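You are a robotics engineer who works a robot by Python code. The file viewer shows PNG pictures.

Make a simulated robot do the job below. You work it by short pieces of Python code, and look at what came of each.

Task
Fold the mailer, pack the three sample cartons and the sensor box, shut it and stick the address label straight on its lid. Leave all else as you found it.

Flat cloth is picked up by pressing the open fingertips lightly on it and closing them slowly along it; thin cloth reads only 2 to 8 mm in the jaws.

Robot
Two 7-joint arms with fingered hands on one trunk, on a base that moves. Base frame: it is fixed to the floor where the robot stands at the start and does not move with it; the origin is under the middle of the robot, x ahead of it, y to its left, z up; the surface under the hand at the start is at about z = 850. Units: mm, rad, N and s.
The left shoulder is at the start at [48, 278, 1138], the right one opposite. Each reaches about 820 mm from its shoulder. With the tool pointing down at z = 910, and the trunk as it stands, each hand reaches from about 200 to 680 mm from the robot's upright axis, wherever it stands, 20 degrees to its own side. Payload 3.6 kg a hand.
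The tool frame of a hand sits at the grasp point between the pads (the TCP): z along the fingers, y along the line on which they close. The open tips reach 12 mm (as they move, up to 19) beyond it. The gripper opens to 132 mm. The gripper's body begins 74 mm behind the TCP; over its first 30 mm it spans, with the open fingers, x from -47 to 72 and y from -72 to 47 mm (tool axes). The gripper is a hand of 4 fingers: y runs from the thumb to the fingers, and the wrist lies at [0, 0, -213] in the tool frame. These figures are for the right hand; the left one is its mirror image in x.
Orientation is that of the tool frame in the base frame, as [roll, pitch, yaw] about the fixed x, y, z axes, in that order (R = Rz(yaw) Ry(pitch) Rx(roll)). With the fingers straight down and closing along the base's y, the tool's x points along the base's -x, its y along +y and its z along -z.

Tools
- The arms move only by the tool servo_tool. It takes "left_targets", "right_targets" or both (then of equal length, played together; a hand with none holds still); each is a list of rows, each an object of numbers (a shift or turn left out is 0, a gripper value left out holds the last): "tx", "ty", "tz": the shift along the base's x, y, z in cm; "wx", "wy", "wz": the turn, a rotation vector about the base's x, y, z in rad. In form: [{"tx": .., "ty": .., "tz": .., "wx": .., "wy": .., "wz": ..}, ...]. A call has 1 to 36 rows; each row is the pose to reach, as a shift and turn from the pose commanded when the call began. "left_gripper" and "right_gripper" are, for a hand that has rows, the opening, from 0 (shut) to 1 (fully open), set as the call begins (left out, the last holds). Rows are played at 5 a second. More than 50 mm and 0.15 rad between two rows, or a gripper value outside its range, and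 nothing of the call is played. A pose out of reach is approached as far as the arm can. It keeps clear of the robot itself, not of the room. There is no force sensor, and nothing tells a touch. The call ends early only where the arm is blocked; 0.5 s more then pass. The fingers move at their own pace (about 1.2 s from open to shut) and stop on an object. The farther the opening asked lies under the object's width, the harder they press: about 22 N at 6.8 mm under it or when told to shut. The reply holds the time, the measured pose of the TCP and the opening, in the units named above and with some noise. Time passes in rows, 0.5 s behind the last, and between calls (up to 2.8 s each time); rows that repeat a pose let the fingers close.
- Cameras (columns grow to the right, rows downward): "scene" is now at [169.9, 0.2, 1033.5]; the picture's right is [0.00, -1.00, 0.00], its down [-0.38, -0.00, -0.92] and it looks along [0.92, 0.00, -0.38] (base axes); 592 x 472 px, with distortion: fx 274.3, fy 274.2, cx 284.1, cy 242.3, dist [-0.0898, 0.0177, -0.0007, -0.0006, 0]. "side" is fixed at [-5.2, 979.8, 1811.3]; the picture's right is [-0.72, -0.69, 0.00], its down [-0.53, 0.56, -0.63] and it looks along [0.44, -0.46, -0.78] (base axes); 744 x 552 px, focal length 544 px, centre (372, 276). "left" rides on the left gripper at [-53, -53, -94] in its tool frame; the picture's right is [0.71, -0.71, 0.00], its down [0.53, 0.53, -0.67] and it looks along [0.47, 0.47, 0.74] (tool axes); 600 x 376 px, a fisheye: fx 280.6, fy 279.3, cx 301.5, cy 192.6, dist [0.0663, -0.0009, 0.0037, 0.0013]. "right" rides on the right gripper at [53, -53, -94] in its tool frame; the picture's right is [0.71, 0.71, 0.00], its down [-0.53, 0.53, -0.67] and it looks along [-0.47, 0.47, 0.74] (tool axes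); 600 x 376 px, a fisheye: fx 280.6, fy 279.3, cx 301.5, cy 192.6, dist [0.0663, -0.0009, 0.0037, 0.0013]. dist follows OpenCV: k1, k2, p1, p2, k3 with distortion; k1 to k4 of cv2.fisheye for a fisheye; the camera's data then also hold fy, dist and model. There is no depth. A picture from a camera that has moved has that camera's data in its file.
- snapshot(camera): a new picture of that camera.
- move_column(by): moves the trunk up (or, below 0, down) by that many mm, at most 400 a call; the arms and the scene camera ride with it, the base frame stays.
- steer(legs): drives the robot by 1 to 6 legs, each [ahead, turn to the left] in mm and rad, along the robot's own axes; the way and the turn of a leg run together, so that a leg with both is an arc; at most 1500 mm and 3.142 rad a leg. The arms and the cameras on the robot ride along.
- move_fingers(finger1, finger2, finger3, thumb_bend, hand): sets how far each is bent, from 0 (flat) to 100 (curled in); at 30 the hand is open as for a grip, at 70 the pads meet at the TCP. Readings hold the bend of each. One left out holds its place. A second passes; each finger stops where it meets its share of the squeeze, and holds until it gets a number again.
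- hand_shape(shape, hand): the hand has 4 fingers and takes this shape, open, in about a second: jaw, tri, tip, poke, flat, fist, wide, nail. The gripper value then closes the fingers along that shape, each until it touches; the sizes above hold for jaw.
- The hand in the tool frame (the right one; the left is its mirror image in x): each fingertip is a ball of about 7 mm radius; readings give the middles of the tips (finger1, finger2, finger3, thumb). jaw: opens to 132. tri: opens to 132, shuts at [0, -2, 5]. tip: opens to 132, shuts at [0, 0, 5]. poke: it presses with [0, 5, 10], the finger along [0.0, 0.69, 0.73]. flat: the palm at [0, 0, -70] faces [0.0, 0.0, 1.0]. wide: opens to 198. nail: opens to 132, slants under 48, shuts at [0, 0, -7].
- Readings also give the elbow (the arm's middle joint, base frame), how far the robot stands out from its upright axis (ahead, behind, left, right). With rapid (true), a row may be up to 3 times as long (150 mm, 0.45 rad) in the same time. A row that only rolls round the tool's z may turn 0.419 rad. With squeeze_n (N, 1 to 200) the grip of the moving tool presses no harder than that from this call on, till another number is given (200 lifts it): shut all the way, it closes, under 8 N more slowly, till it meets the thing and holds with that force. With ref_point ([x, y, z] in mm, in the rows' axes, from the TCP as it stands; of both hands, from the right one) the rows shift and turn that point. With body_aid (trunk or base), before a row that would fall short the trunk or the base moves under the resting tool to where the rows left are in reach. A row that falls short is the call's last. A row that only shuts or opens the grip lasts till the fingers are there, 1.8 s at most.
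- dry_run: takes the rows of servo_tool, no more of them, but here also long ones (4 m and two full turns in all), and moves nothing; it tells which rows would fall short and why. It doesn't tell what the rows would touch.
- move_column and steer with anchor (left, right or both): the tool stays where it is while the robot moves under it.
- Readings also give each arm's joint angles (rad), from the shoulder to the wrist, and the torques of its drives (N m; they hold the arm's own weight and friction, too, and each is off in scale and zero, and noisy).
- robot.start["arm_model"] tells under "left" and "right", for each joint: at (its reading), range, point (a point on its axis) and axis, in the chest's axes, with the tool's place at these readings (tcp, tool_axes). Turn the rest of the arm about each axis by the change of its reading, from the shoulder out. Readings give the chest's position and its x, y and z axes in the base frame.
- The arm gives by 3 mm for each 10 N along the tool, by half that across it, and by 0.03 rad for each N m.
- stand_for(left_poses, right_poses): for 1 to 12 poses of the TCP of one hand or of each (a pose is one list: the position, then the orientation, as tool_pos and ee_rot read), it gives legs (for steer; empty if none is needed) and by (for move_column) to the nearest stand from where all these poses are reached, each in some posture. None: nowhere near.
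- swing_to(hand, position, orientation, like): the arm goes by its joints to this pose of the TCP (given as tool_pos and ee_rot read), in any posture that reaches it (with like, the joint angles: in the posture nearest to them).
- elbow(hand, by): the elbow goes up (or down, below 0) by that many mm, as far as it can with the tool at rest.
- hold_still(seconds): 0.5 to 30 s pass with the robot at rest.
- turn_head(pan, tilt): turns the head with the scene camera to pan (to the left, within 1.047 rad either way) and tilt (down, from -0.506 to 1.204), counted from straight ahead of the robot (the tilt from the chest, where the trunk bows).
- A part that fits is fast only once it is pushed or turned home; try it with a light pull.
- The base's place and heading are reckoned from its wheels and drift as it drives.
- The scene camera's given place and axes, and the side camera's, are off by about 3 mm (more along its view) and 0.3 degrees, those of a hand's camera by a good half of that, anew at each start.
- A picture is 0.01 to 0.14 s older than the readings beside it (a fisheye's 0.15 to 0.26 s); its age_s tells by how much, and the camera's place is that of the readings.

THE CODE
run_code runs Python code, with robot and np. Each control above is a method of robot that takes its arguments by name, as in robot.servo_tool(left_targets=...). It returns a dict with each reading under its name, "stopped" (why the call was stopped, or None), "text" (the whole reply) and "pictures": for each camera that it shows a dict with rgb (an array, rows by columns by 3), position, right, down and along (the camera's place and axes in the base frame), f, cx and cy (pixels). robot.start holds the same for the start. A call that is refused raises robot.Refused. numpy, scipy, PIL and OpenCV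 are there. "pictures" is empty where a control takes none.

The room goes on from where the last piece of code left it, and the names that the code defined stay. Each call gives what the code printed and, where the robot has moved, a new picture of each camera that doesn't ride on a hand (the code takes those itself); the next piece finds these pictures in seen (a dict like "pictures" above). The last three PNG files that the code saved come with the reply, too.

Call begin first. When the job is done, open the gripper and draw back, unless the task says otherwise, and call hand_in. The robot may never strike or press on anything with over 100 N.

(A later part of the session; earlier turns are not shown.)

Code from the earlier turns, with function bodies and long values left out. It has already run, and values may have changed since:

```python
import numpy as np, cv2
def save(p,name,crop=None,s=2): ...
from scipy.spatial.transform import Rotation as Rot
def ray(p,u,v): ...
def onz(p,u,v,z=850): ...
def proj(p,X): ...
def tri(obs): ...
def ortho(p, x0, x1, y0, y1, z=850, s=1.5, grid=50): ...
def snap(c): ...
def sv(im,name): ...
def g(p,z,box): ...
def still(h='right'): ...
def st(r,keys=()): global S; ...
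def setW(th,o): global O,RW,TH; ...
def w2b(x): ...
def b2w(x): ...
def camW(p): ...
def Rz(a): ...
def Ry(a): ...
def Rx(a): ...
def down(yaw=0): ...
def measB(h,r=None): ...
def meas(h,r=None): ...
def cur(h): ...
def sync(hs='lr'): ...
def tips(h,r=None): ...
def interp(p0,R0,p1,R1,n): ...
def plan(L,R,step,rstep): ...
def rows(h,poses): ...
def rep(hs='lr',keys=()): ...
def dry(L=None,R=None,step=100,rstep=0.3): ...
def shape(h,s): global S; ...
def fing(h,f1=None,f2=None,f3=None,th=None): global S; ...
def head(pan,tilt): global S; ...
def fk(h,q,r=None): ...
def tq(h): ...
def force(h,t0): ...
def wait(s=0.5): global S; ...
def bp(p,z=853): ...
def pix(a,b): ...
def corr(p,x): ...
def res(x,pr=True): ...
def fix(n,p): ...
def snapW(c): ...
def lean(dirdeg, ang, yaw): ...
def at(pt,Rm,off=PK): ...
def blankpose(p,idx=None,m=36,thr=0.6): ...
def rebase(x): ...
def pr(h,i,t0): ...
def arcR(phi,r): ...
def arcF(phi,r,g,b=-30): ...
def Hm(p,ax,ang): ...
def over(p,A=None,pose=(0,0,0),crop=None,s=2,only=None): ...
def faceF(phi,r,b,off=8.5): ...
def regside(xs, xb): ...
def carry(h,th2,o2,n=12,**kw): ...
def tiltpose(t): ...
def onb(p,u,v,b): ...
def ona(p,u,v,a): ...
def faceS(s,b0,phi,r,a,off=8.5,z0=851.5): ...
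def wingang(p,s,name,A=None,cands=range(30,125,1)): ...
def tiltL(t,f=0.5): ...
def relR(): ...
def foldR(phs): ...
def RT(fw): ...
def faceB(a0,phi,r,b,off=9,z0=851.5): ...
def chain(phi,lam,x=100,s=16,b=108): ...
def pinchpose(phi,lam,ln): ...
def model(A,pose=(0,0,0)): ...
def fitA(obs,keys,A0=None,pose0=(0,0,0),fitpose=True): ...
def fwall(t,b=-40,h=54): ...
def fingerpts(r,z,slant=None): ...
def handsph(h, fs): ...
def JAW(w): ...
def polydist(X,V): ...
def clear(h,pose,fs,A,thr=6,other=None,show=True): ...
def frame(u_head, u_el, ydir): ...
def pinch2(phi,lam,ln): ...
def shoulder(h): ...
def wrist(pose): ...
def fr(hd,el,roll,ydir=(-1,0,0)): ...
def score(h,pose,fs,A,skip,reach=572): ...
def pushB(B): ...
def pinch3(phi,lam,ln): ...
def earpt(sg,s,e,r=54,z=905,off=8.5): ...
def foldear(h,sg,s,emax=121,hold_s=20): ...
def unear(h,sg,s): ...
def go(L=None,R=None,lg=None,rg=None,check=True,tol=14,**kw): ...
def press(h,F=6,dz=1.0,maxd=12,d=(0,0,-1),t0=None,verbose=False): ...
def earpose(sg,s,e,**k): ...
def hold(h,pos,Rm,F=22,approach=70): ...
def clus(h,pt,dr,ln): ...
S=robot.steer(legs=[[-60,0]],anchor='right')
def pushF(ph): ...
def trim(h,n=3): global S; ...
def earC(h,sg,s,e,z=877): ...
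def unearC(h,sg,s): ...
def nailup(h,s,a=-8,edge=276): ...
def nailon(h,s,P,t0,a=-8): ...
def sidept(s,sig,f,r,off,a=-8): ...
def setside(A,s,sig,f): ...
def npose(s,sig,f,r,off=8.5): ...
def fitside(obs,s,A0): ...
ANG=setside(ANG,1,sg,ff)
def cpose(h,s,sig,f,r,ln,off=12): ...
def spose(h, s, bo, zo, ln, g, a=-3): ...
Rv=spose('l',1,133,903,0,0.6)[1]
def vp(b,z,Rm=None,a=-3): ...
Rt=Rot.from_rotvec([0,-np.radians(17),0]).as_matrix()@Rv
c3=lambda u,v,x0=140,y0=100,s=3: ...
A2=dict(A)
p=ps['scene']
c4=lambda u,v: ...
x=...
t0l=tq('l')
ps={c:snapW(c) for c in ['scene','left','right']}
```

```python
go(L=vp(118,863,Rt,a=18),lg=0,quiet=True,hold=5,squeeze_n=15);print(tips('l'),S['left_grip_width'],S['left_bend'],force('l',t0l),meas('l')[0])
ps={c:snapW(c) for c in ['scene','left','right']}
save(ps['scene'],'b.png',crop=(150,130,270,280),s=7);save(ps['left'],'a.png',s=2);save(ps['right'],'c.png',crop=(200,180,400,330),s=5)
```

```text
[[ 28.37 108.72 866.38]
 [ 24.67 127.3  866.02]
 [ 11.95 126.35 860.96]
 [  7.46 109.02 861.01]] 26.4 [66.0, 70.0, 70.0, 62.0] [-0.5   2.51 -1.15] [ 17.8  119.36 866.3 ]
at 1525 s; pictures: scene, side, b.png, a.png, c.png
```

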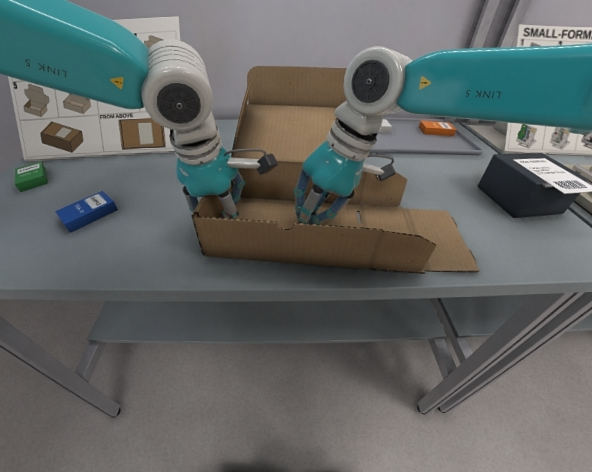

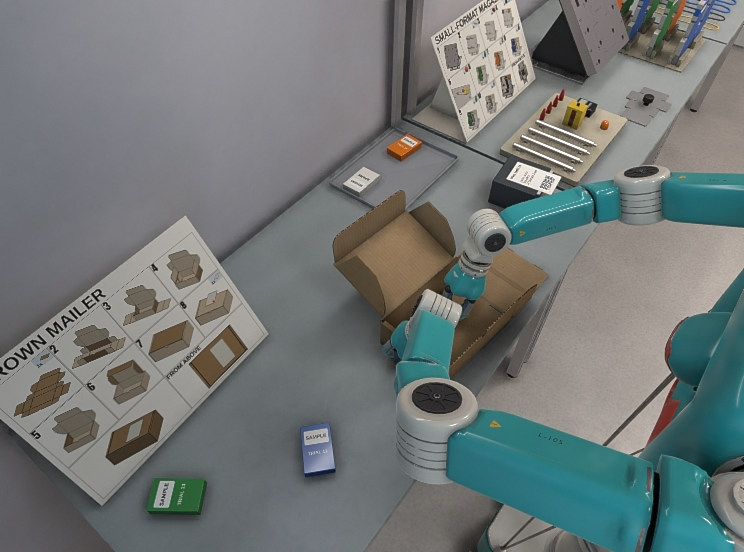

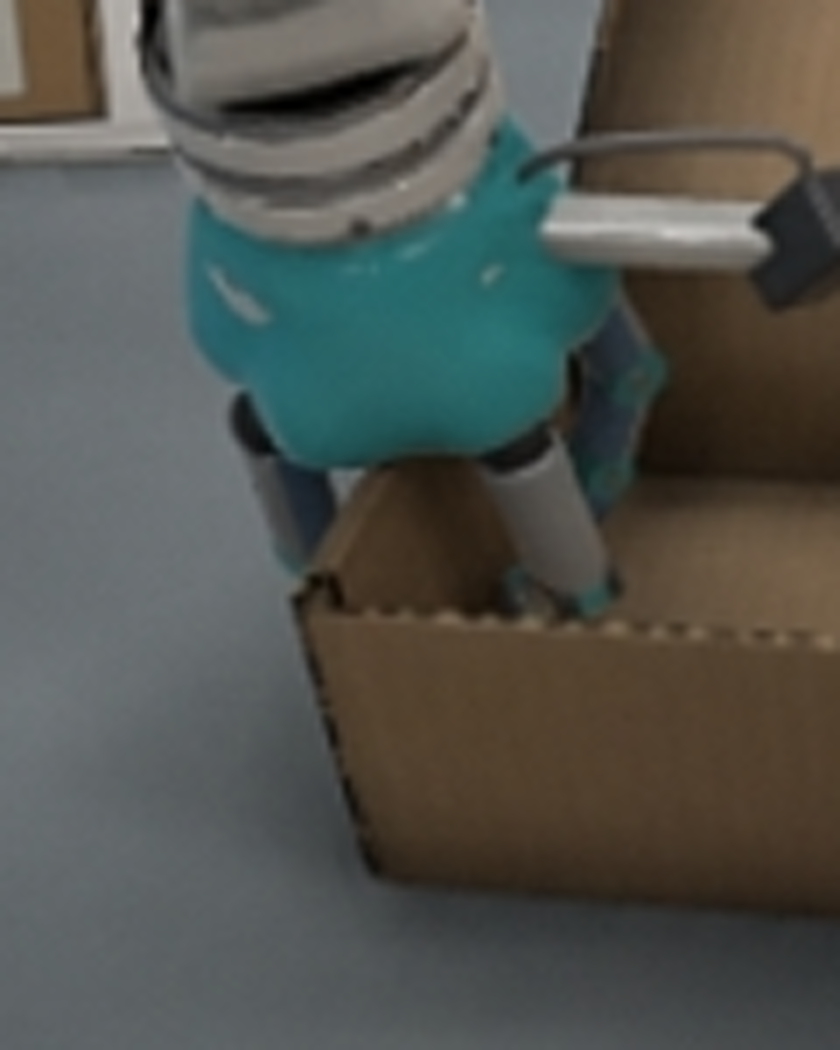

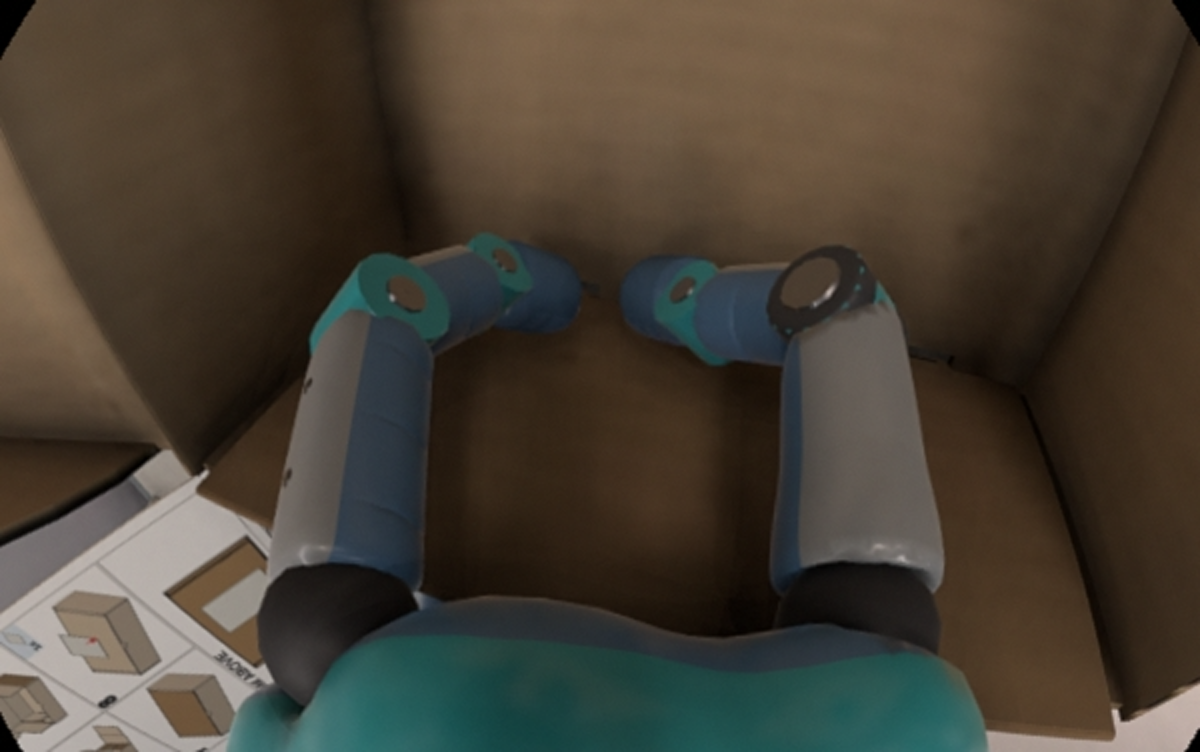

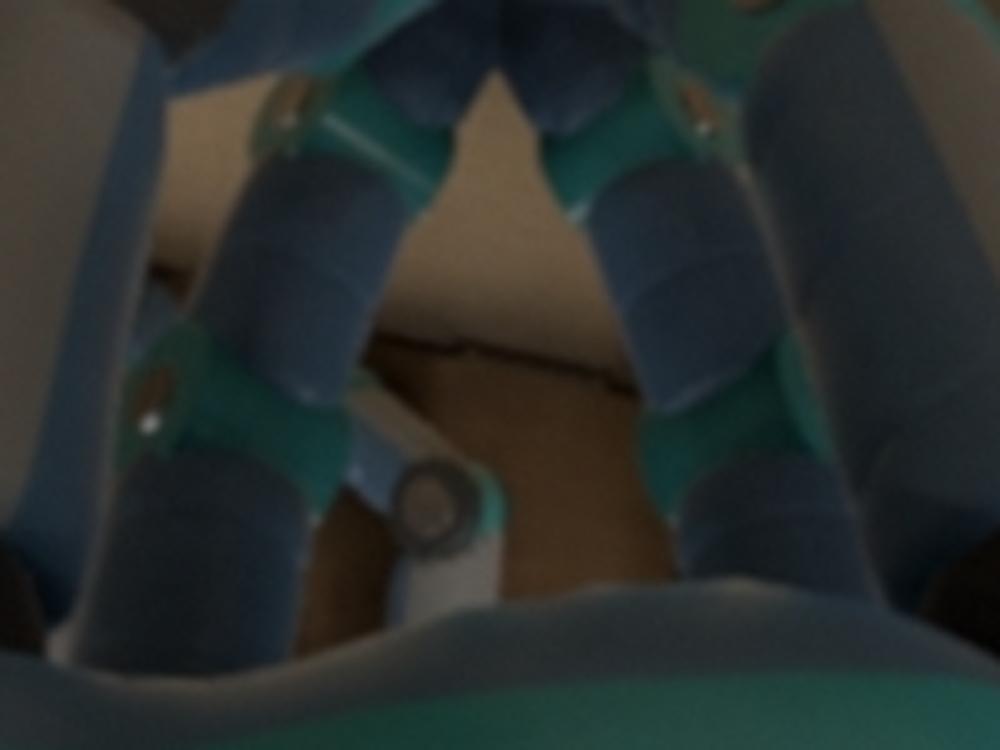

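```python
Rt2=Rot.from_rotvec([0,-np.radians(33),0]).as_matrix()@Rv
A=setside(ANG,1,90,180)
for z in (892,882,874):
    clear('l',vp(117,z,Rt2,a=34),JAW(0.28),A,thr=5,other=('r',cur('r'),JAW(0)))
dry(L=[vp(117,885,Rt,a=22),vp(117,895,Rt2,a=34),vp(117,872,Rt2,a=34)])
```

```text
{'thtip/iL': 4.0, 'f1tip/iL': 4.0}
    {'palm/tL': 0.6, 'palm/iL': 0.6, 'palm/sL': 1.2, 'palm/eFL': 3.3, 'thtip/iL': 4.0, 'f1tip/iL': 4.0}
    {'palm/tL': -7.2, 'palm/iL': -7.2, 'palm/sL': -6.1, 'palm/eFL': -3.8, 'thtip/iL': 4.0, 'f1tip/iL': 4.0, 'thtip/base': 4.2}
every row is in reach
left fingertips at the last pose, as now bent (base frame): [[354.0, 516.0, 879.0], [351.0, 534.0, 878.0], [340.0, 534.0, 870.0], [336.0, 516.0, 868.0]]
at 1525 s; pictures: scene, side
```

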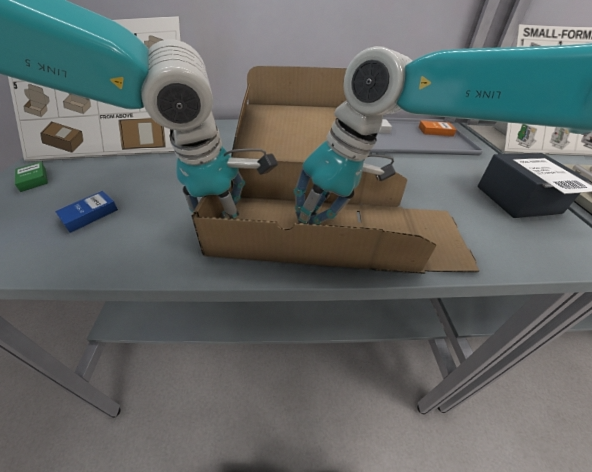

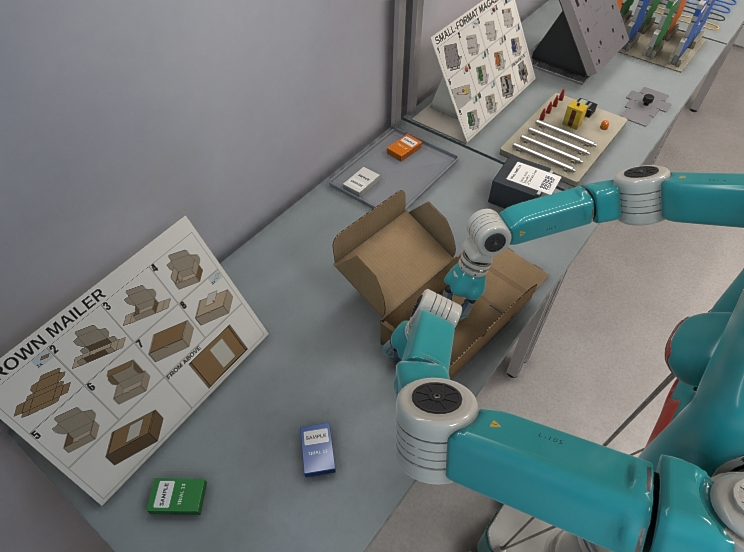

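```python
go(L=vp(117.5,866,Rt,a=18),lg=0.34,quiet=True,hold=4,squeeze_n=8);print(tips('l'),S['left_grip_width'])
if abs(tips('l')[1,1]-tips('l')[0,1])<32: raise RuntimeError('still pinched')
go(L=[vp(117.5,885,Rt,a=22),vp(117.5,894,Rt2,a=34)],step=5,rstep=0.06,quiet=True)
go(L=vp(117.5,894,Rt2,a=34),lg=0.24,quiet=True,hold=6);t0l=tq('l');print(tips('l'),S['left_grip_width'],S['left_bend'])
for z in range(892,868,-2):
    go(L=vp(117.5,z,Rt2,a=34),quiet=True);f=force('l',t0l);print(z,meas('l')[0]-cur('l')[0],f,tips('l')[:,1])
    if f[2]>12 or tips('l')[:,2].min()<862: break
ps={c:snapW(c) for c in ['scene','left','right']}
save(ps['scene'],'b.png',crop=(150,130,270,280),s=7);save(ps['left'],'a.png',s=2);save(ps['right'],'c.png',crop=(200,180,400,330),s=5)
```

```text
[[ 41.18  97.65 872.58]
 [ 39.9  139.15 872.58]
 [  1.15 138.85 860.01]
 [ -0.38  96.49 860.49]] 48.9
[[ 45.79 104.55 903.08]
 [ 44.55 130.07 901.84]
 [ 23.79 129.   888.38]
 [ 22.06 101.55 886.02]] 28.9 [63.0, 64.0, 64.0, 60.0]
892 [ 1.83 -0.14 -0.19] [-1.22  1.24  1.67] [104.95 130.33 131.02 100.75]
890 [ 1.43 -0.34  0.61] [-0.61  0.9   0.75] [103.35 131.21 131.8  100.54]
888 [ 2.04 -0.94  0.11] [-0.18  1.25  0.42] [102.89 130.62 131.18  99.92]
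886 [ 0.73  0.05 -0.39] [0.25 0.72 0.86] [103.88 131.61 132.17 100.92]
884 [ 2.14 -0.74 -0.89] [ 1.51 -0.02 -1.14] [103.09 130.82 131.38 100.12]
882 [ 1.84 -0.74 -1.39] [0.34 1.26 0.31] [102.74 130.82 131.38 100.12]
880 [ 1.93 -0.14  0.31] [-0.24  1.09  0.75] [103.34 131.42 131.98 100.72]
878 [ 0.93  0.15 -0.19] [0.6  0.88 0.93] [103.62 131.69 132.29 101.04]
876 [ 0.43 -0.05  0.71] [-1.53  2.19  5.27] [103.37 131.44 132.12 100.86]
874 [1.03 0.15 2.11] [-2.36  2.83  6.37] [102.64 131.63 132.33 101.08]
872 [1.73 0.76 4.21] [-3.71  3.56 10.86] [104.6  132.25 132.92 101.67]
870 [1.13 0.46 4.71] [-5.01  4.31 13.61] [104.31 131.96 132.61 101.35]
at 1536 s; pictures: scene, side, b.png, a.png, c.png
```

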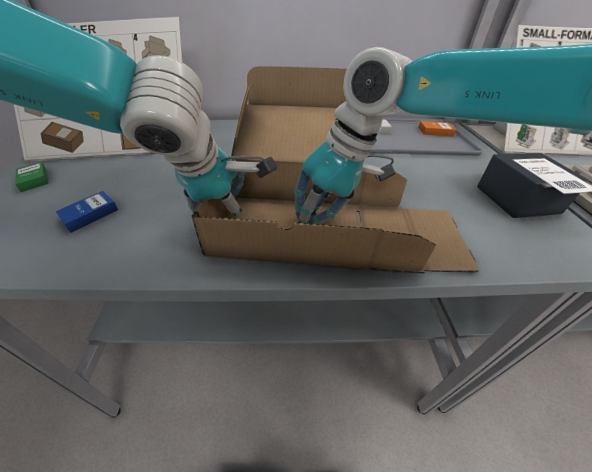

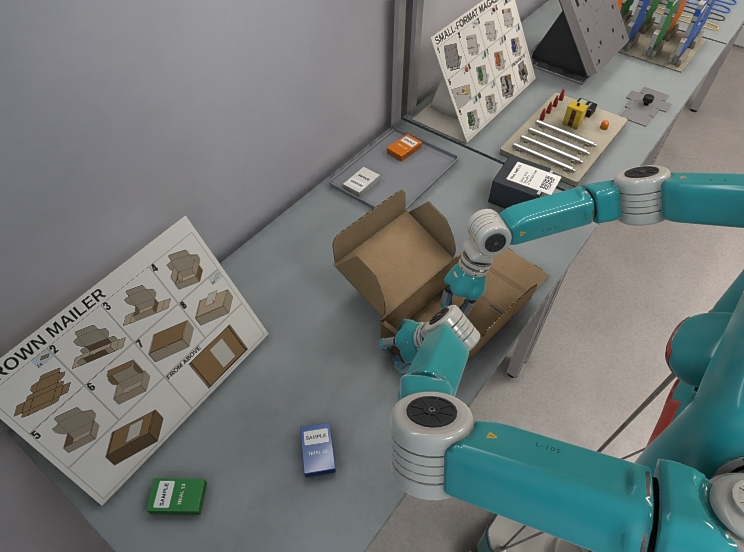

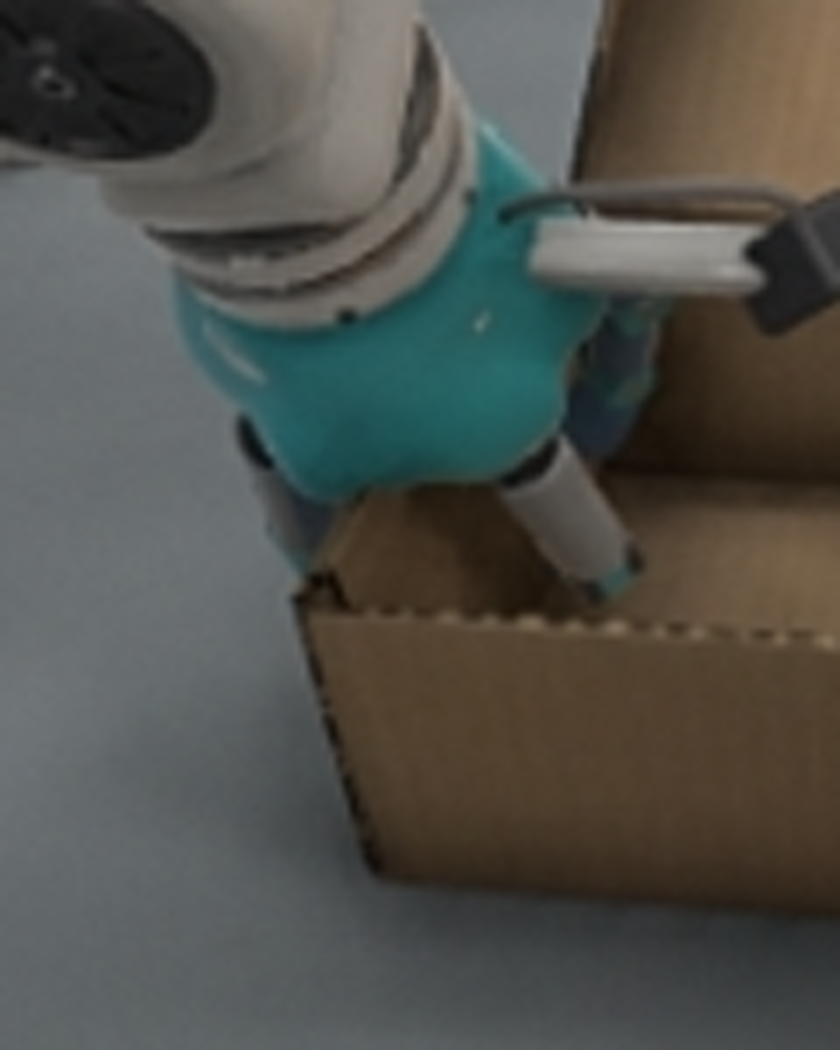

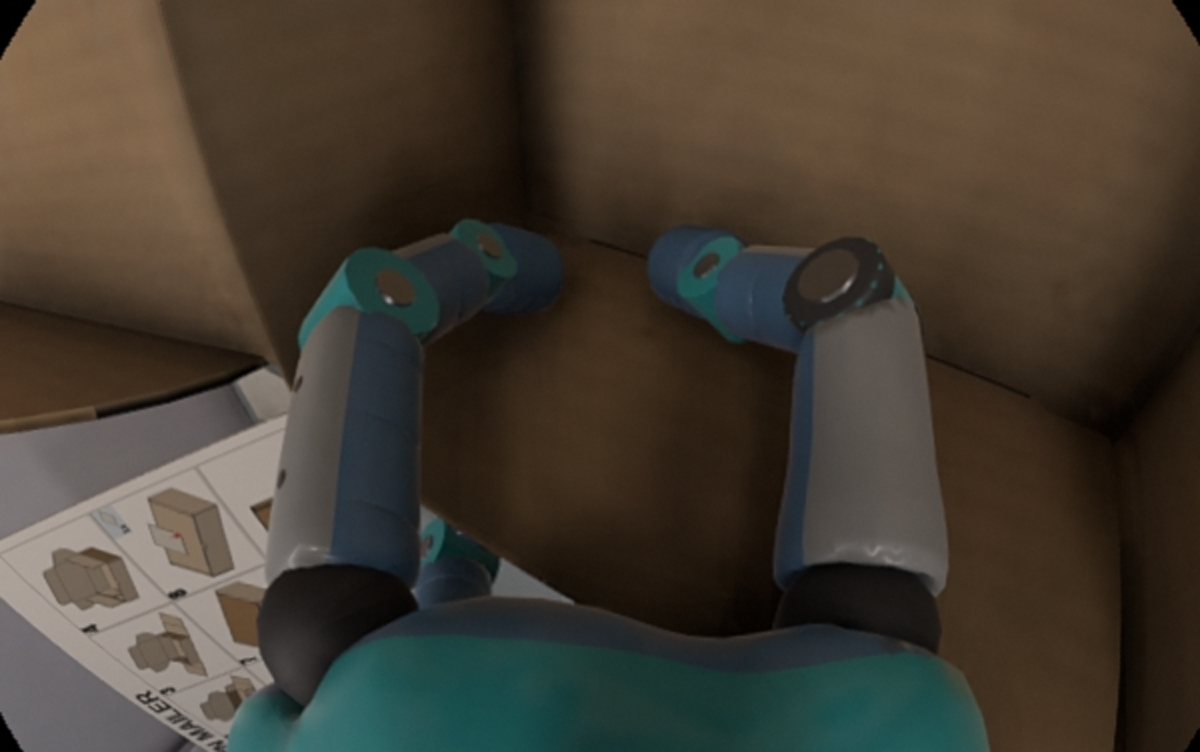

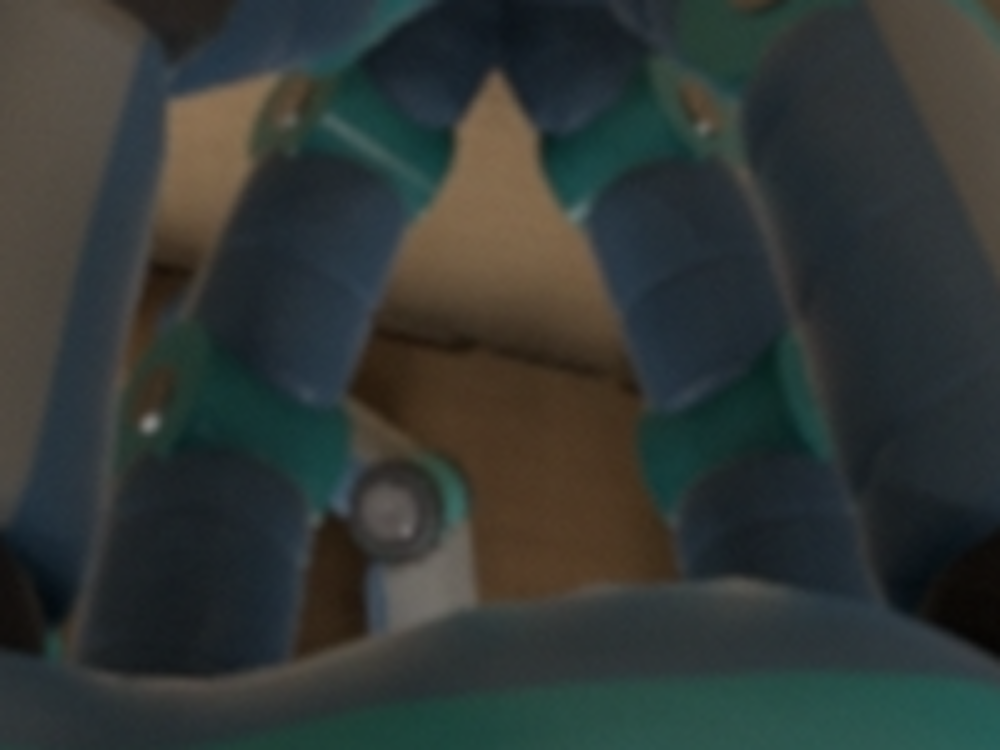

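```python
print(tips('l'))
go(L=vp(117.5,870,Rt2,a=34),lg=0,quiet=True,hold=5,squeeze_n=10);print(tips('l'),S['left_grip_width'],force('l',t0l),meas('l')[0]-cur('l')[0])
for z in range(868,856,-2):
    go(L=vp(117.5,z,Rt2,a=34),quiet=True);f=force('l',t0l);print(z,meas('l')[0],f,tips('l')[:,2])
    if f[2]>32 or tips('l')[:,2].min()<861: break
ps={c:snapW(c) for c in ['scene','left','right']}
save(ps['scene'],'b.png',crop=(150,130,270,280),s=7);save(ps['left'],'a.png',s=2);save(ps['right'],'c.png',crop=(200,180,400,330),s=5)
```

```text
[[ 47.   104.31 882.5 ]
 [ 47.56 131.96 882.45]
 [ 23.71 132.61 866.72]
 [ 21.36 101.35 866.84]]
[[ 43.96 108.5  880.75]
 [ 42.2  127.04 882.07]
 [ 29.04 125.79 873.66]
 [ 26.52 107.96 871.13]] 25.6 [-0.69  3.94  8.07] [3.13 0.97 4.51]
868 [ 34.5  118.47 878.5 ] [-2.29  2.86 11.07] [880.57 881.87 873.44 870.94]
866 [ 33.2  118.56 878.5 ] [-2.    3.55 15.85] [880.6  881.9  873.43 870.91]
864 [ 33.2  118.66 878.2 ] [-0.2   3.78 18.89] [880.3  881.6  872.78 870.61]
862 [ 33.69 120.06 875.9 ] [-5.8   7.07 26.12] [878.   879.3  870.48 868.31]
860 [ 33.59 120.06 875.7 ] [-1.75  6.03 25.32] [877.76 879.12 870.31 868.09]
858 [ 33.69 120.06 875.4 ] [-6.33  7.42 30.12] [877.49 878.79 869.99 867.82]
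at 1541 s; pictures: scene, side, b.png, a.png, c.png
```

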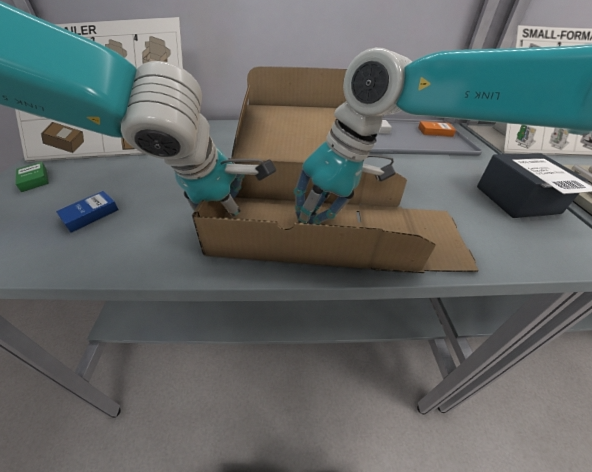

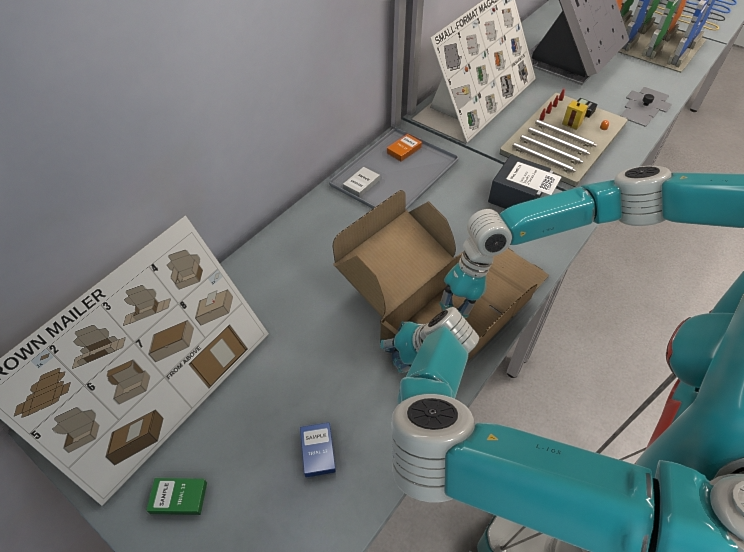

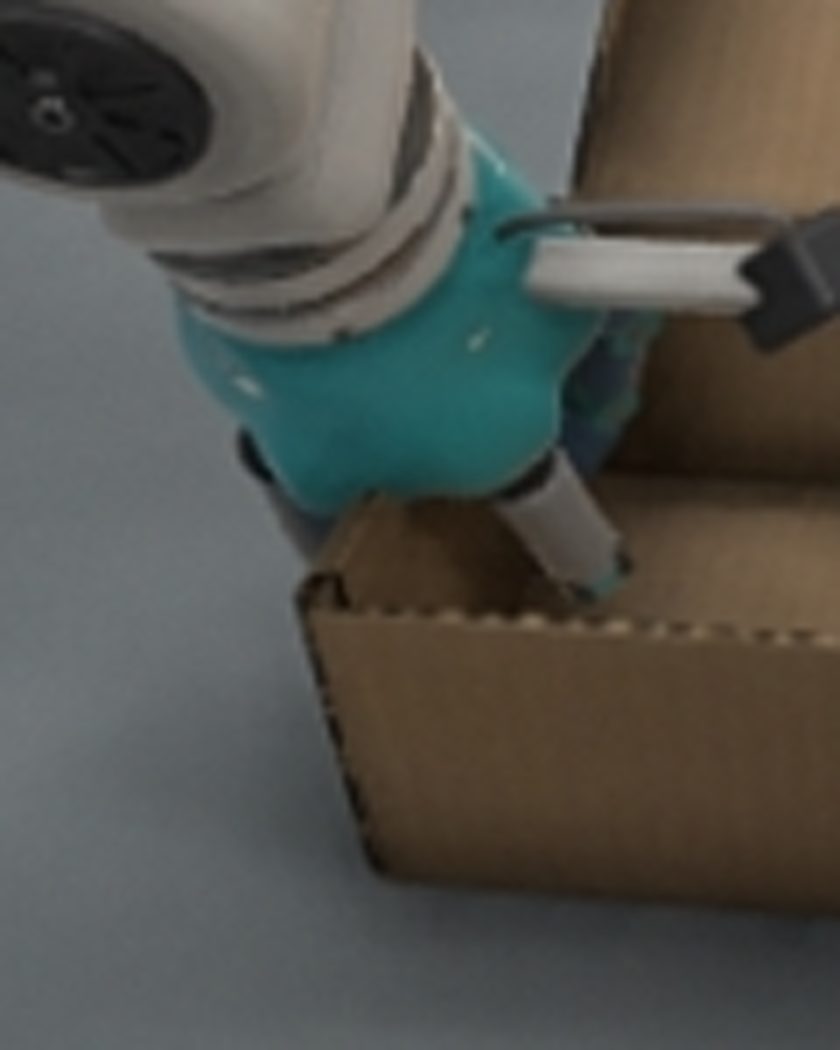

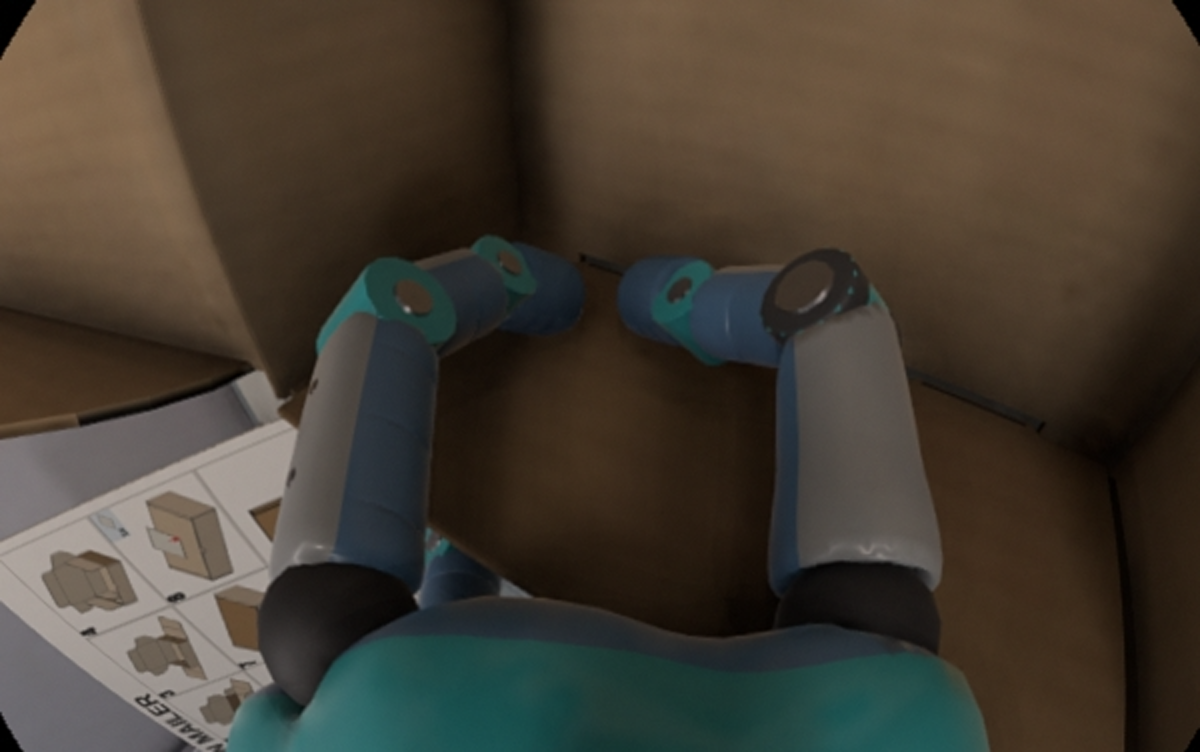

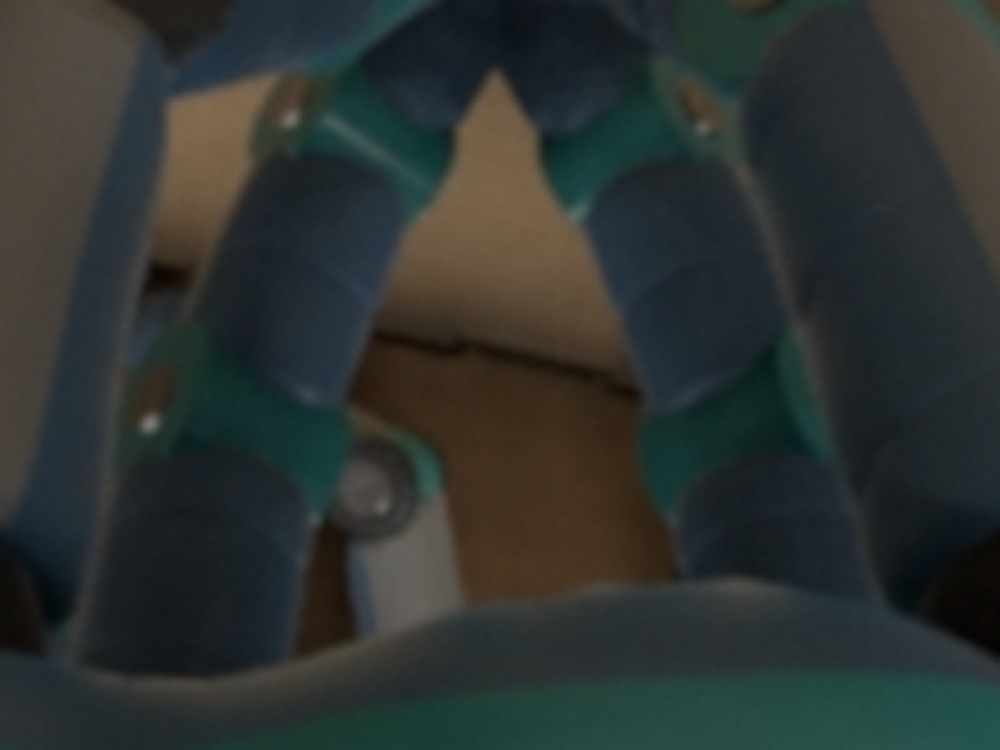

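```python
def prof(name,p=None,crop=(185,200,215,230),s=28):
    ims=[snap('scene')['rgb'].astype(float) for _ in range(4)]
    save(np.mean(ims,0).astype(np.uint8),name,crop=crop,s=s)
prof('a.png')
go(L=vp(117.5,858,Rt2,a=34),lg=0,quiet=True,hold=6,squeeze_n=3);print(tips('l'),S['left_grip_width'],force('l',t0l),meas('l')[0])
wait(3);print(tips('l'),S['left_grip_width'],force('l',t0l),meas('l')[0])
prof('b.png');save(snapW('right'),'c.png',crop=(200,180,400,330),s=5)
```

```text
[[ 45.16 108.05 874.46]
 [ 43.75 129.14 874.65]
 [ 26.62 128.61 863.89]
 [ 25.38 106.47 862.2 ]] 25.9 [-4.43  6.9  21.78] [ 33.6  119.46 872.2 ]
[[ 45.12 107.92 874.47]
 [ 44.18 129.36 874.37]
 [ 26.64 128.51 863.88]
 [ 24.26 105.18 862.21]] 26.9 [-4.01  6.33 21.34] [ 33.6  119.36 872.2 ]
at 1546 s; pictures: scene, side, a.png, b.png, c.png
```

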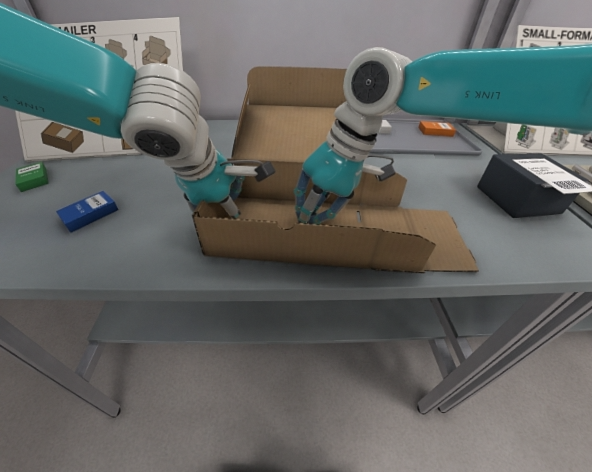

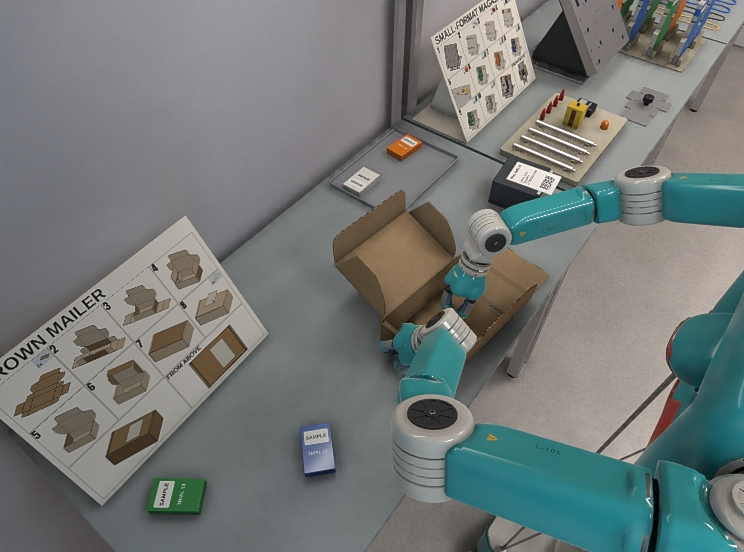

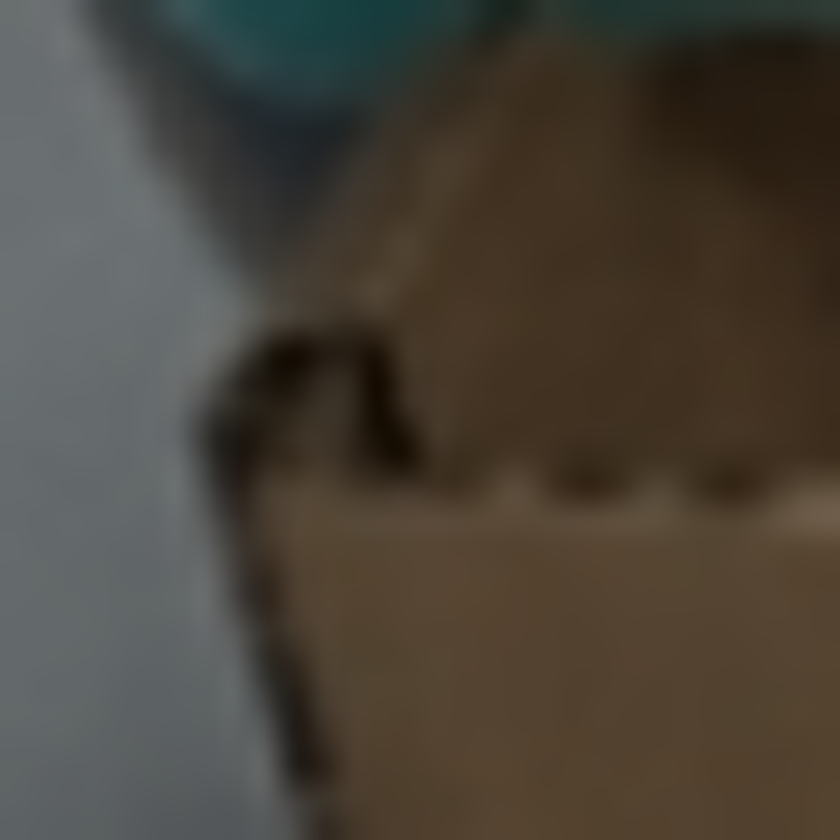

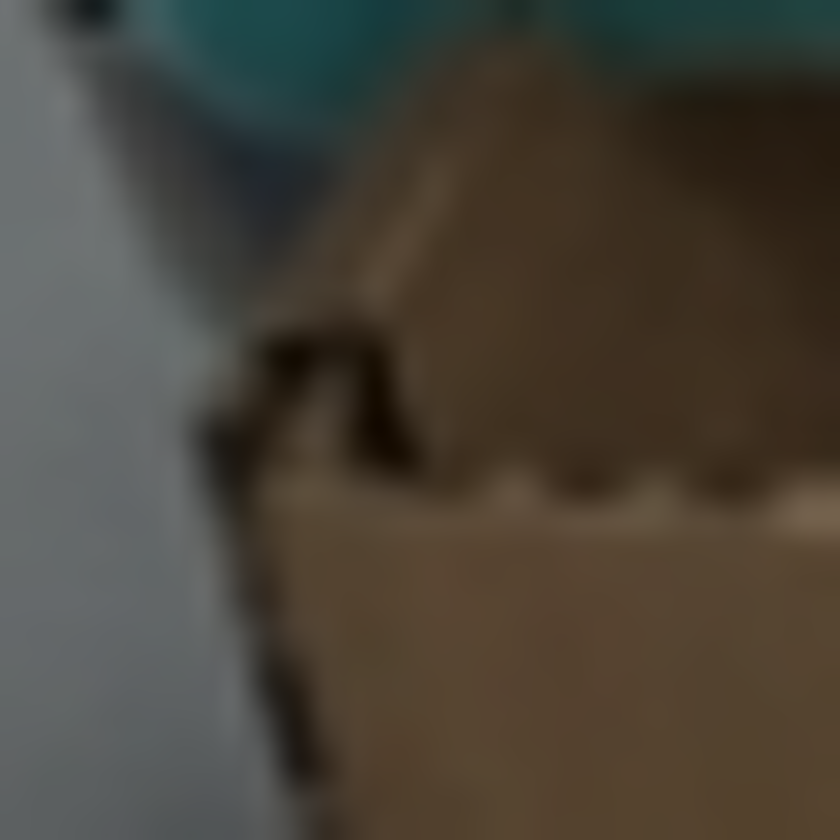

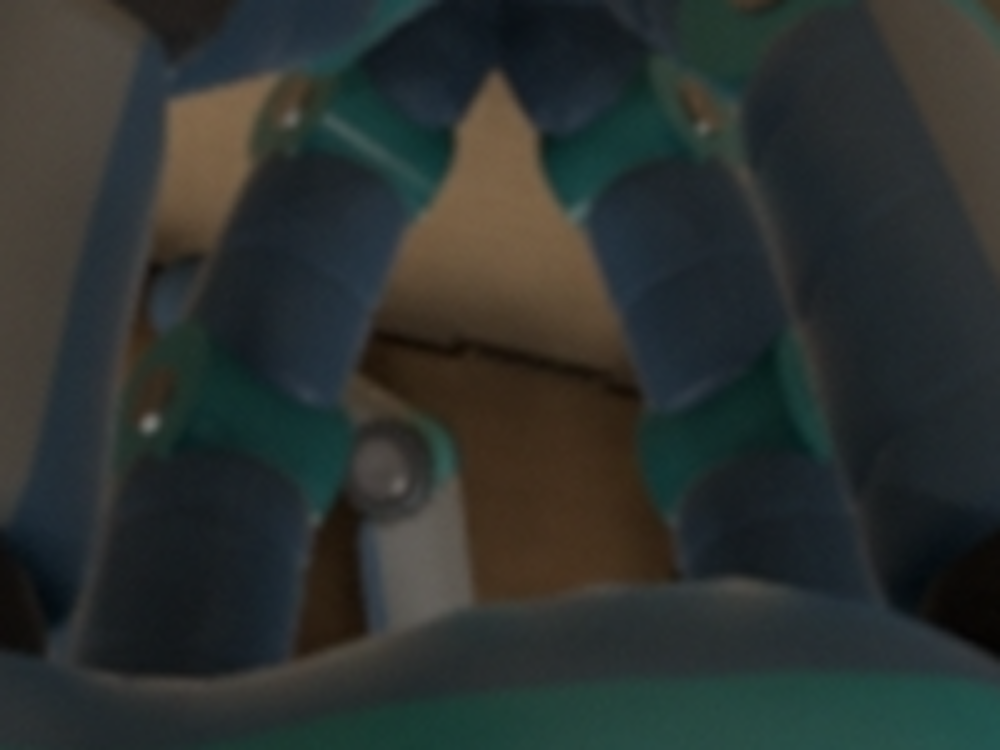

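```python
go(L=vp(117.5,868,Rt2,a=34),quiet=True);print(meas('l')[0],force('l',t0l),tips('l')[:,2])
save(snapW('left'),'a.png',s=2)
go(L=vp(117.5,876,Rt2,a=34),quiet=True);print(meas('l')[0],force('l',t0l),tips('l')[:,2])
go(L=vp(117.5,880,Rt2,a=34),lg=0.33,quiet=True,hold=4);print(meas('l')[0],force('l',t0l),tips('l'))
save(snapW('left'),'b.png',s=2);save(snapW('right'),'c.png',crop=(200,180,400,330),s=5)
```

```text
[ 33.79 119.76 873.2 ] [0.13 3.08 3.6 ] [875.48 875.48 864.89 863.09]
[ 32.9  119.36 878.1 ] [ 2.52  3.47 -3.47] [880.11 880.59 869.7  867.79]
[ 33.5  118.46 883.8 ] [ 1.01  1.62 -0.72] [[ 52.5   99.04 890.35]
 [ 54.35 138.7  889.59]
 [ 19.1  137.92 868.55]
 [ 20.14  97.96 867.49]]
at 1549 s; pictures: scene, side, a.png, b.png, c.png
```

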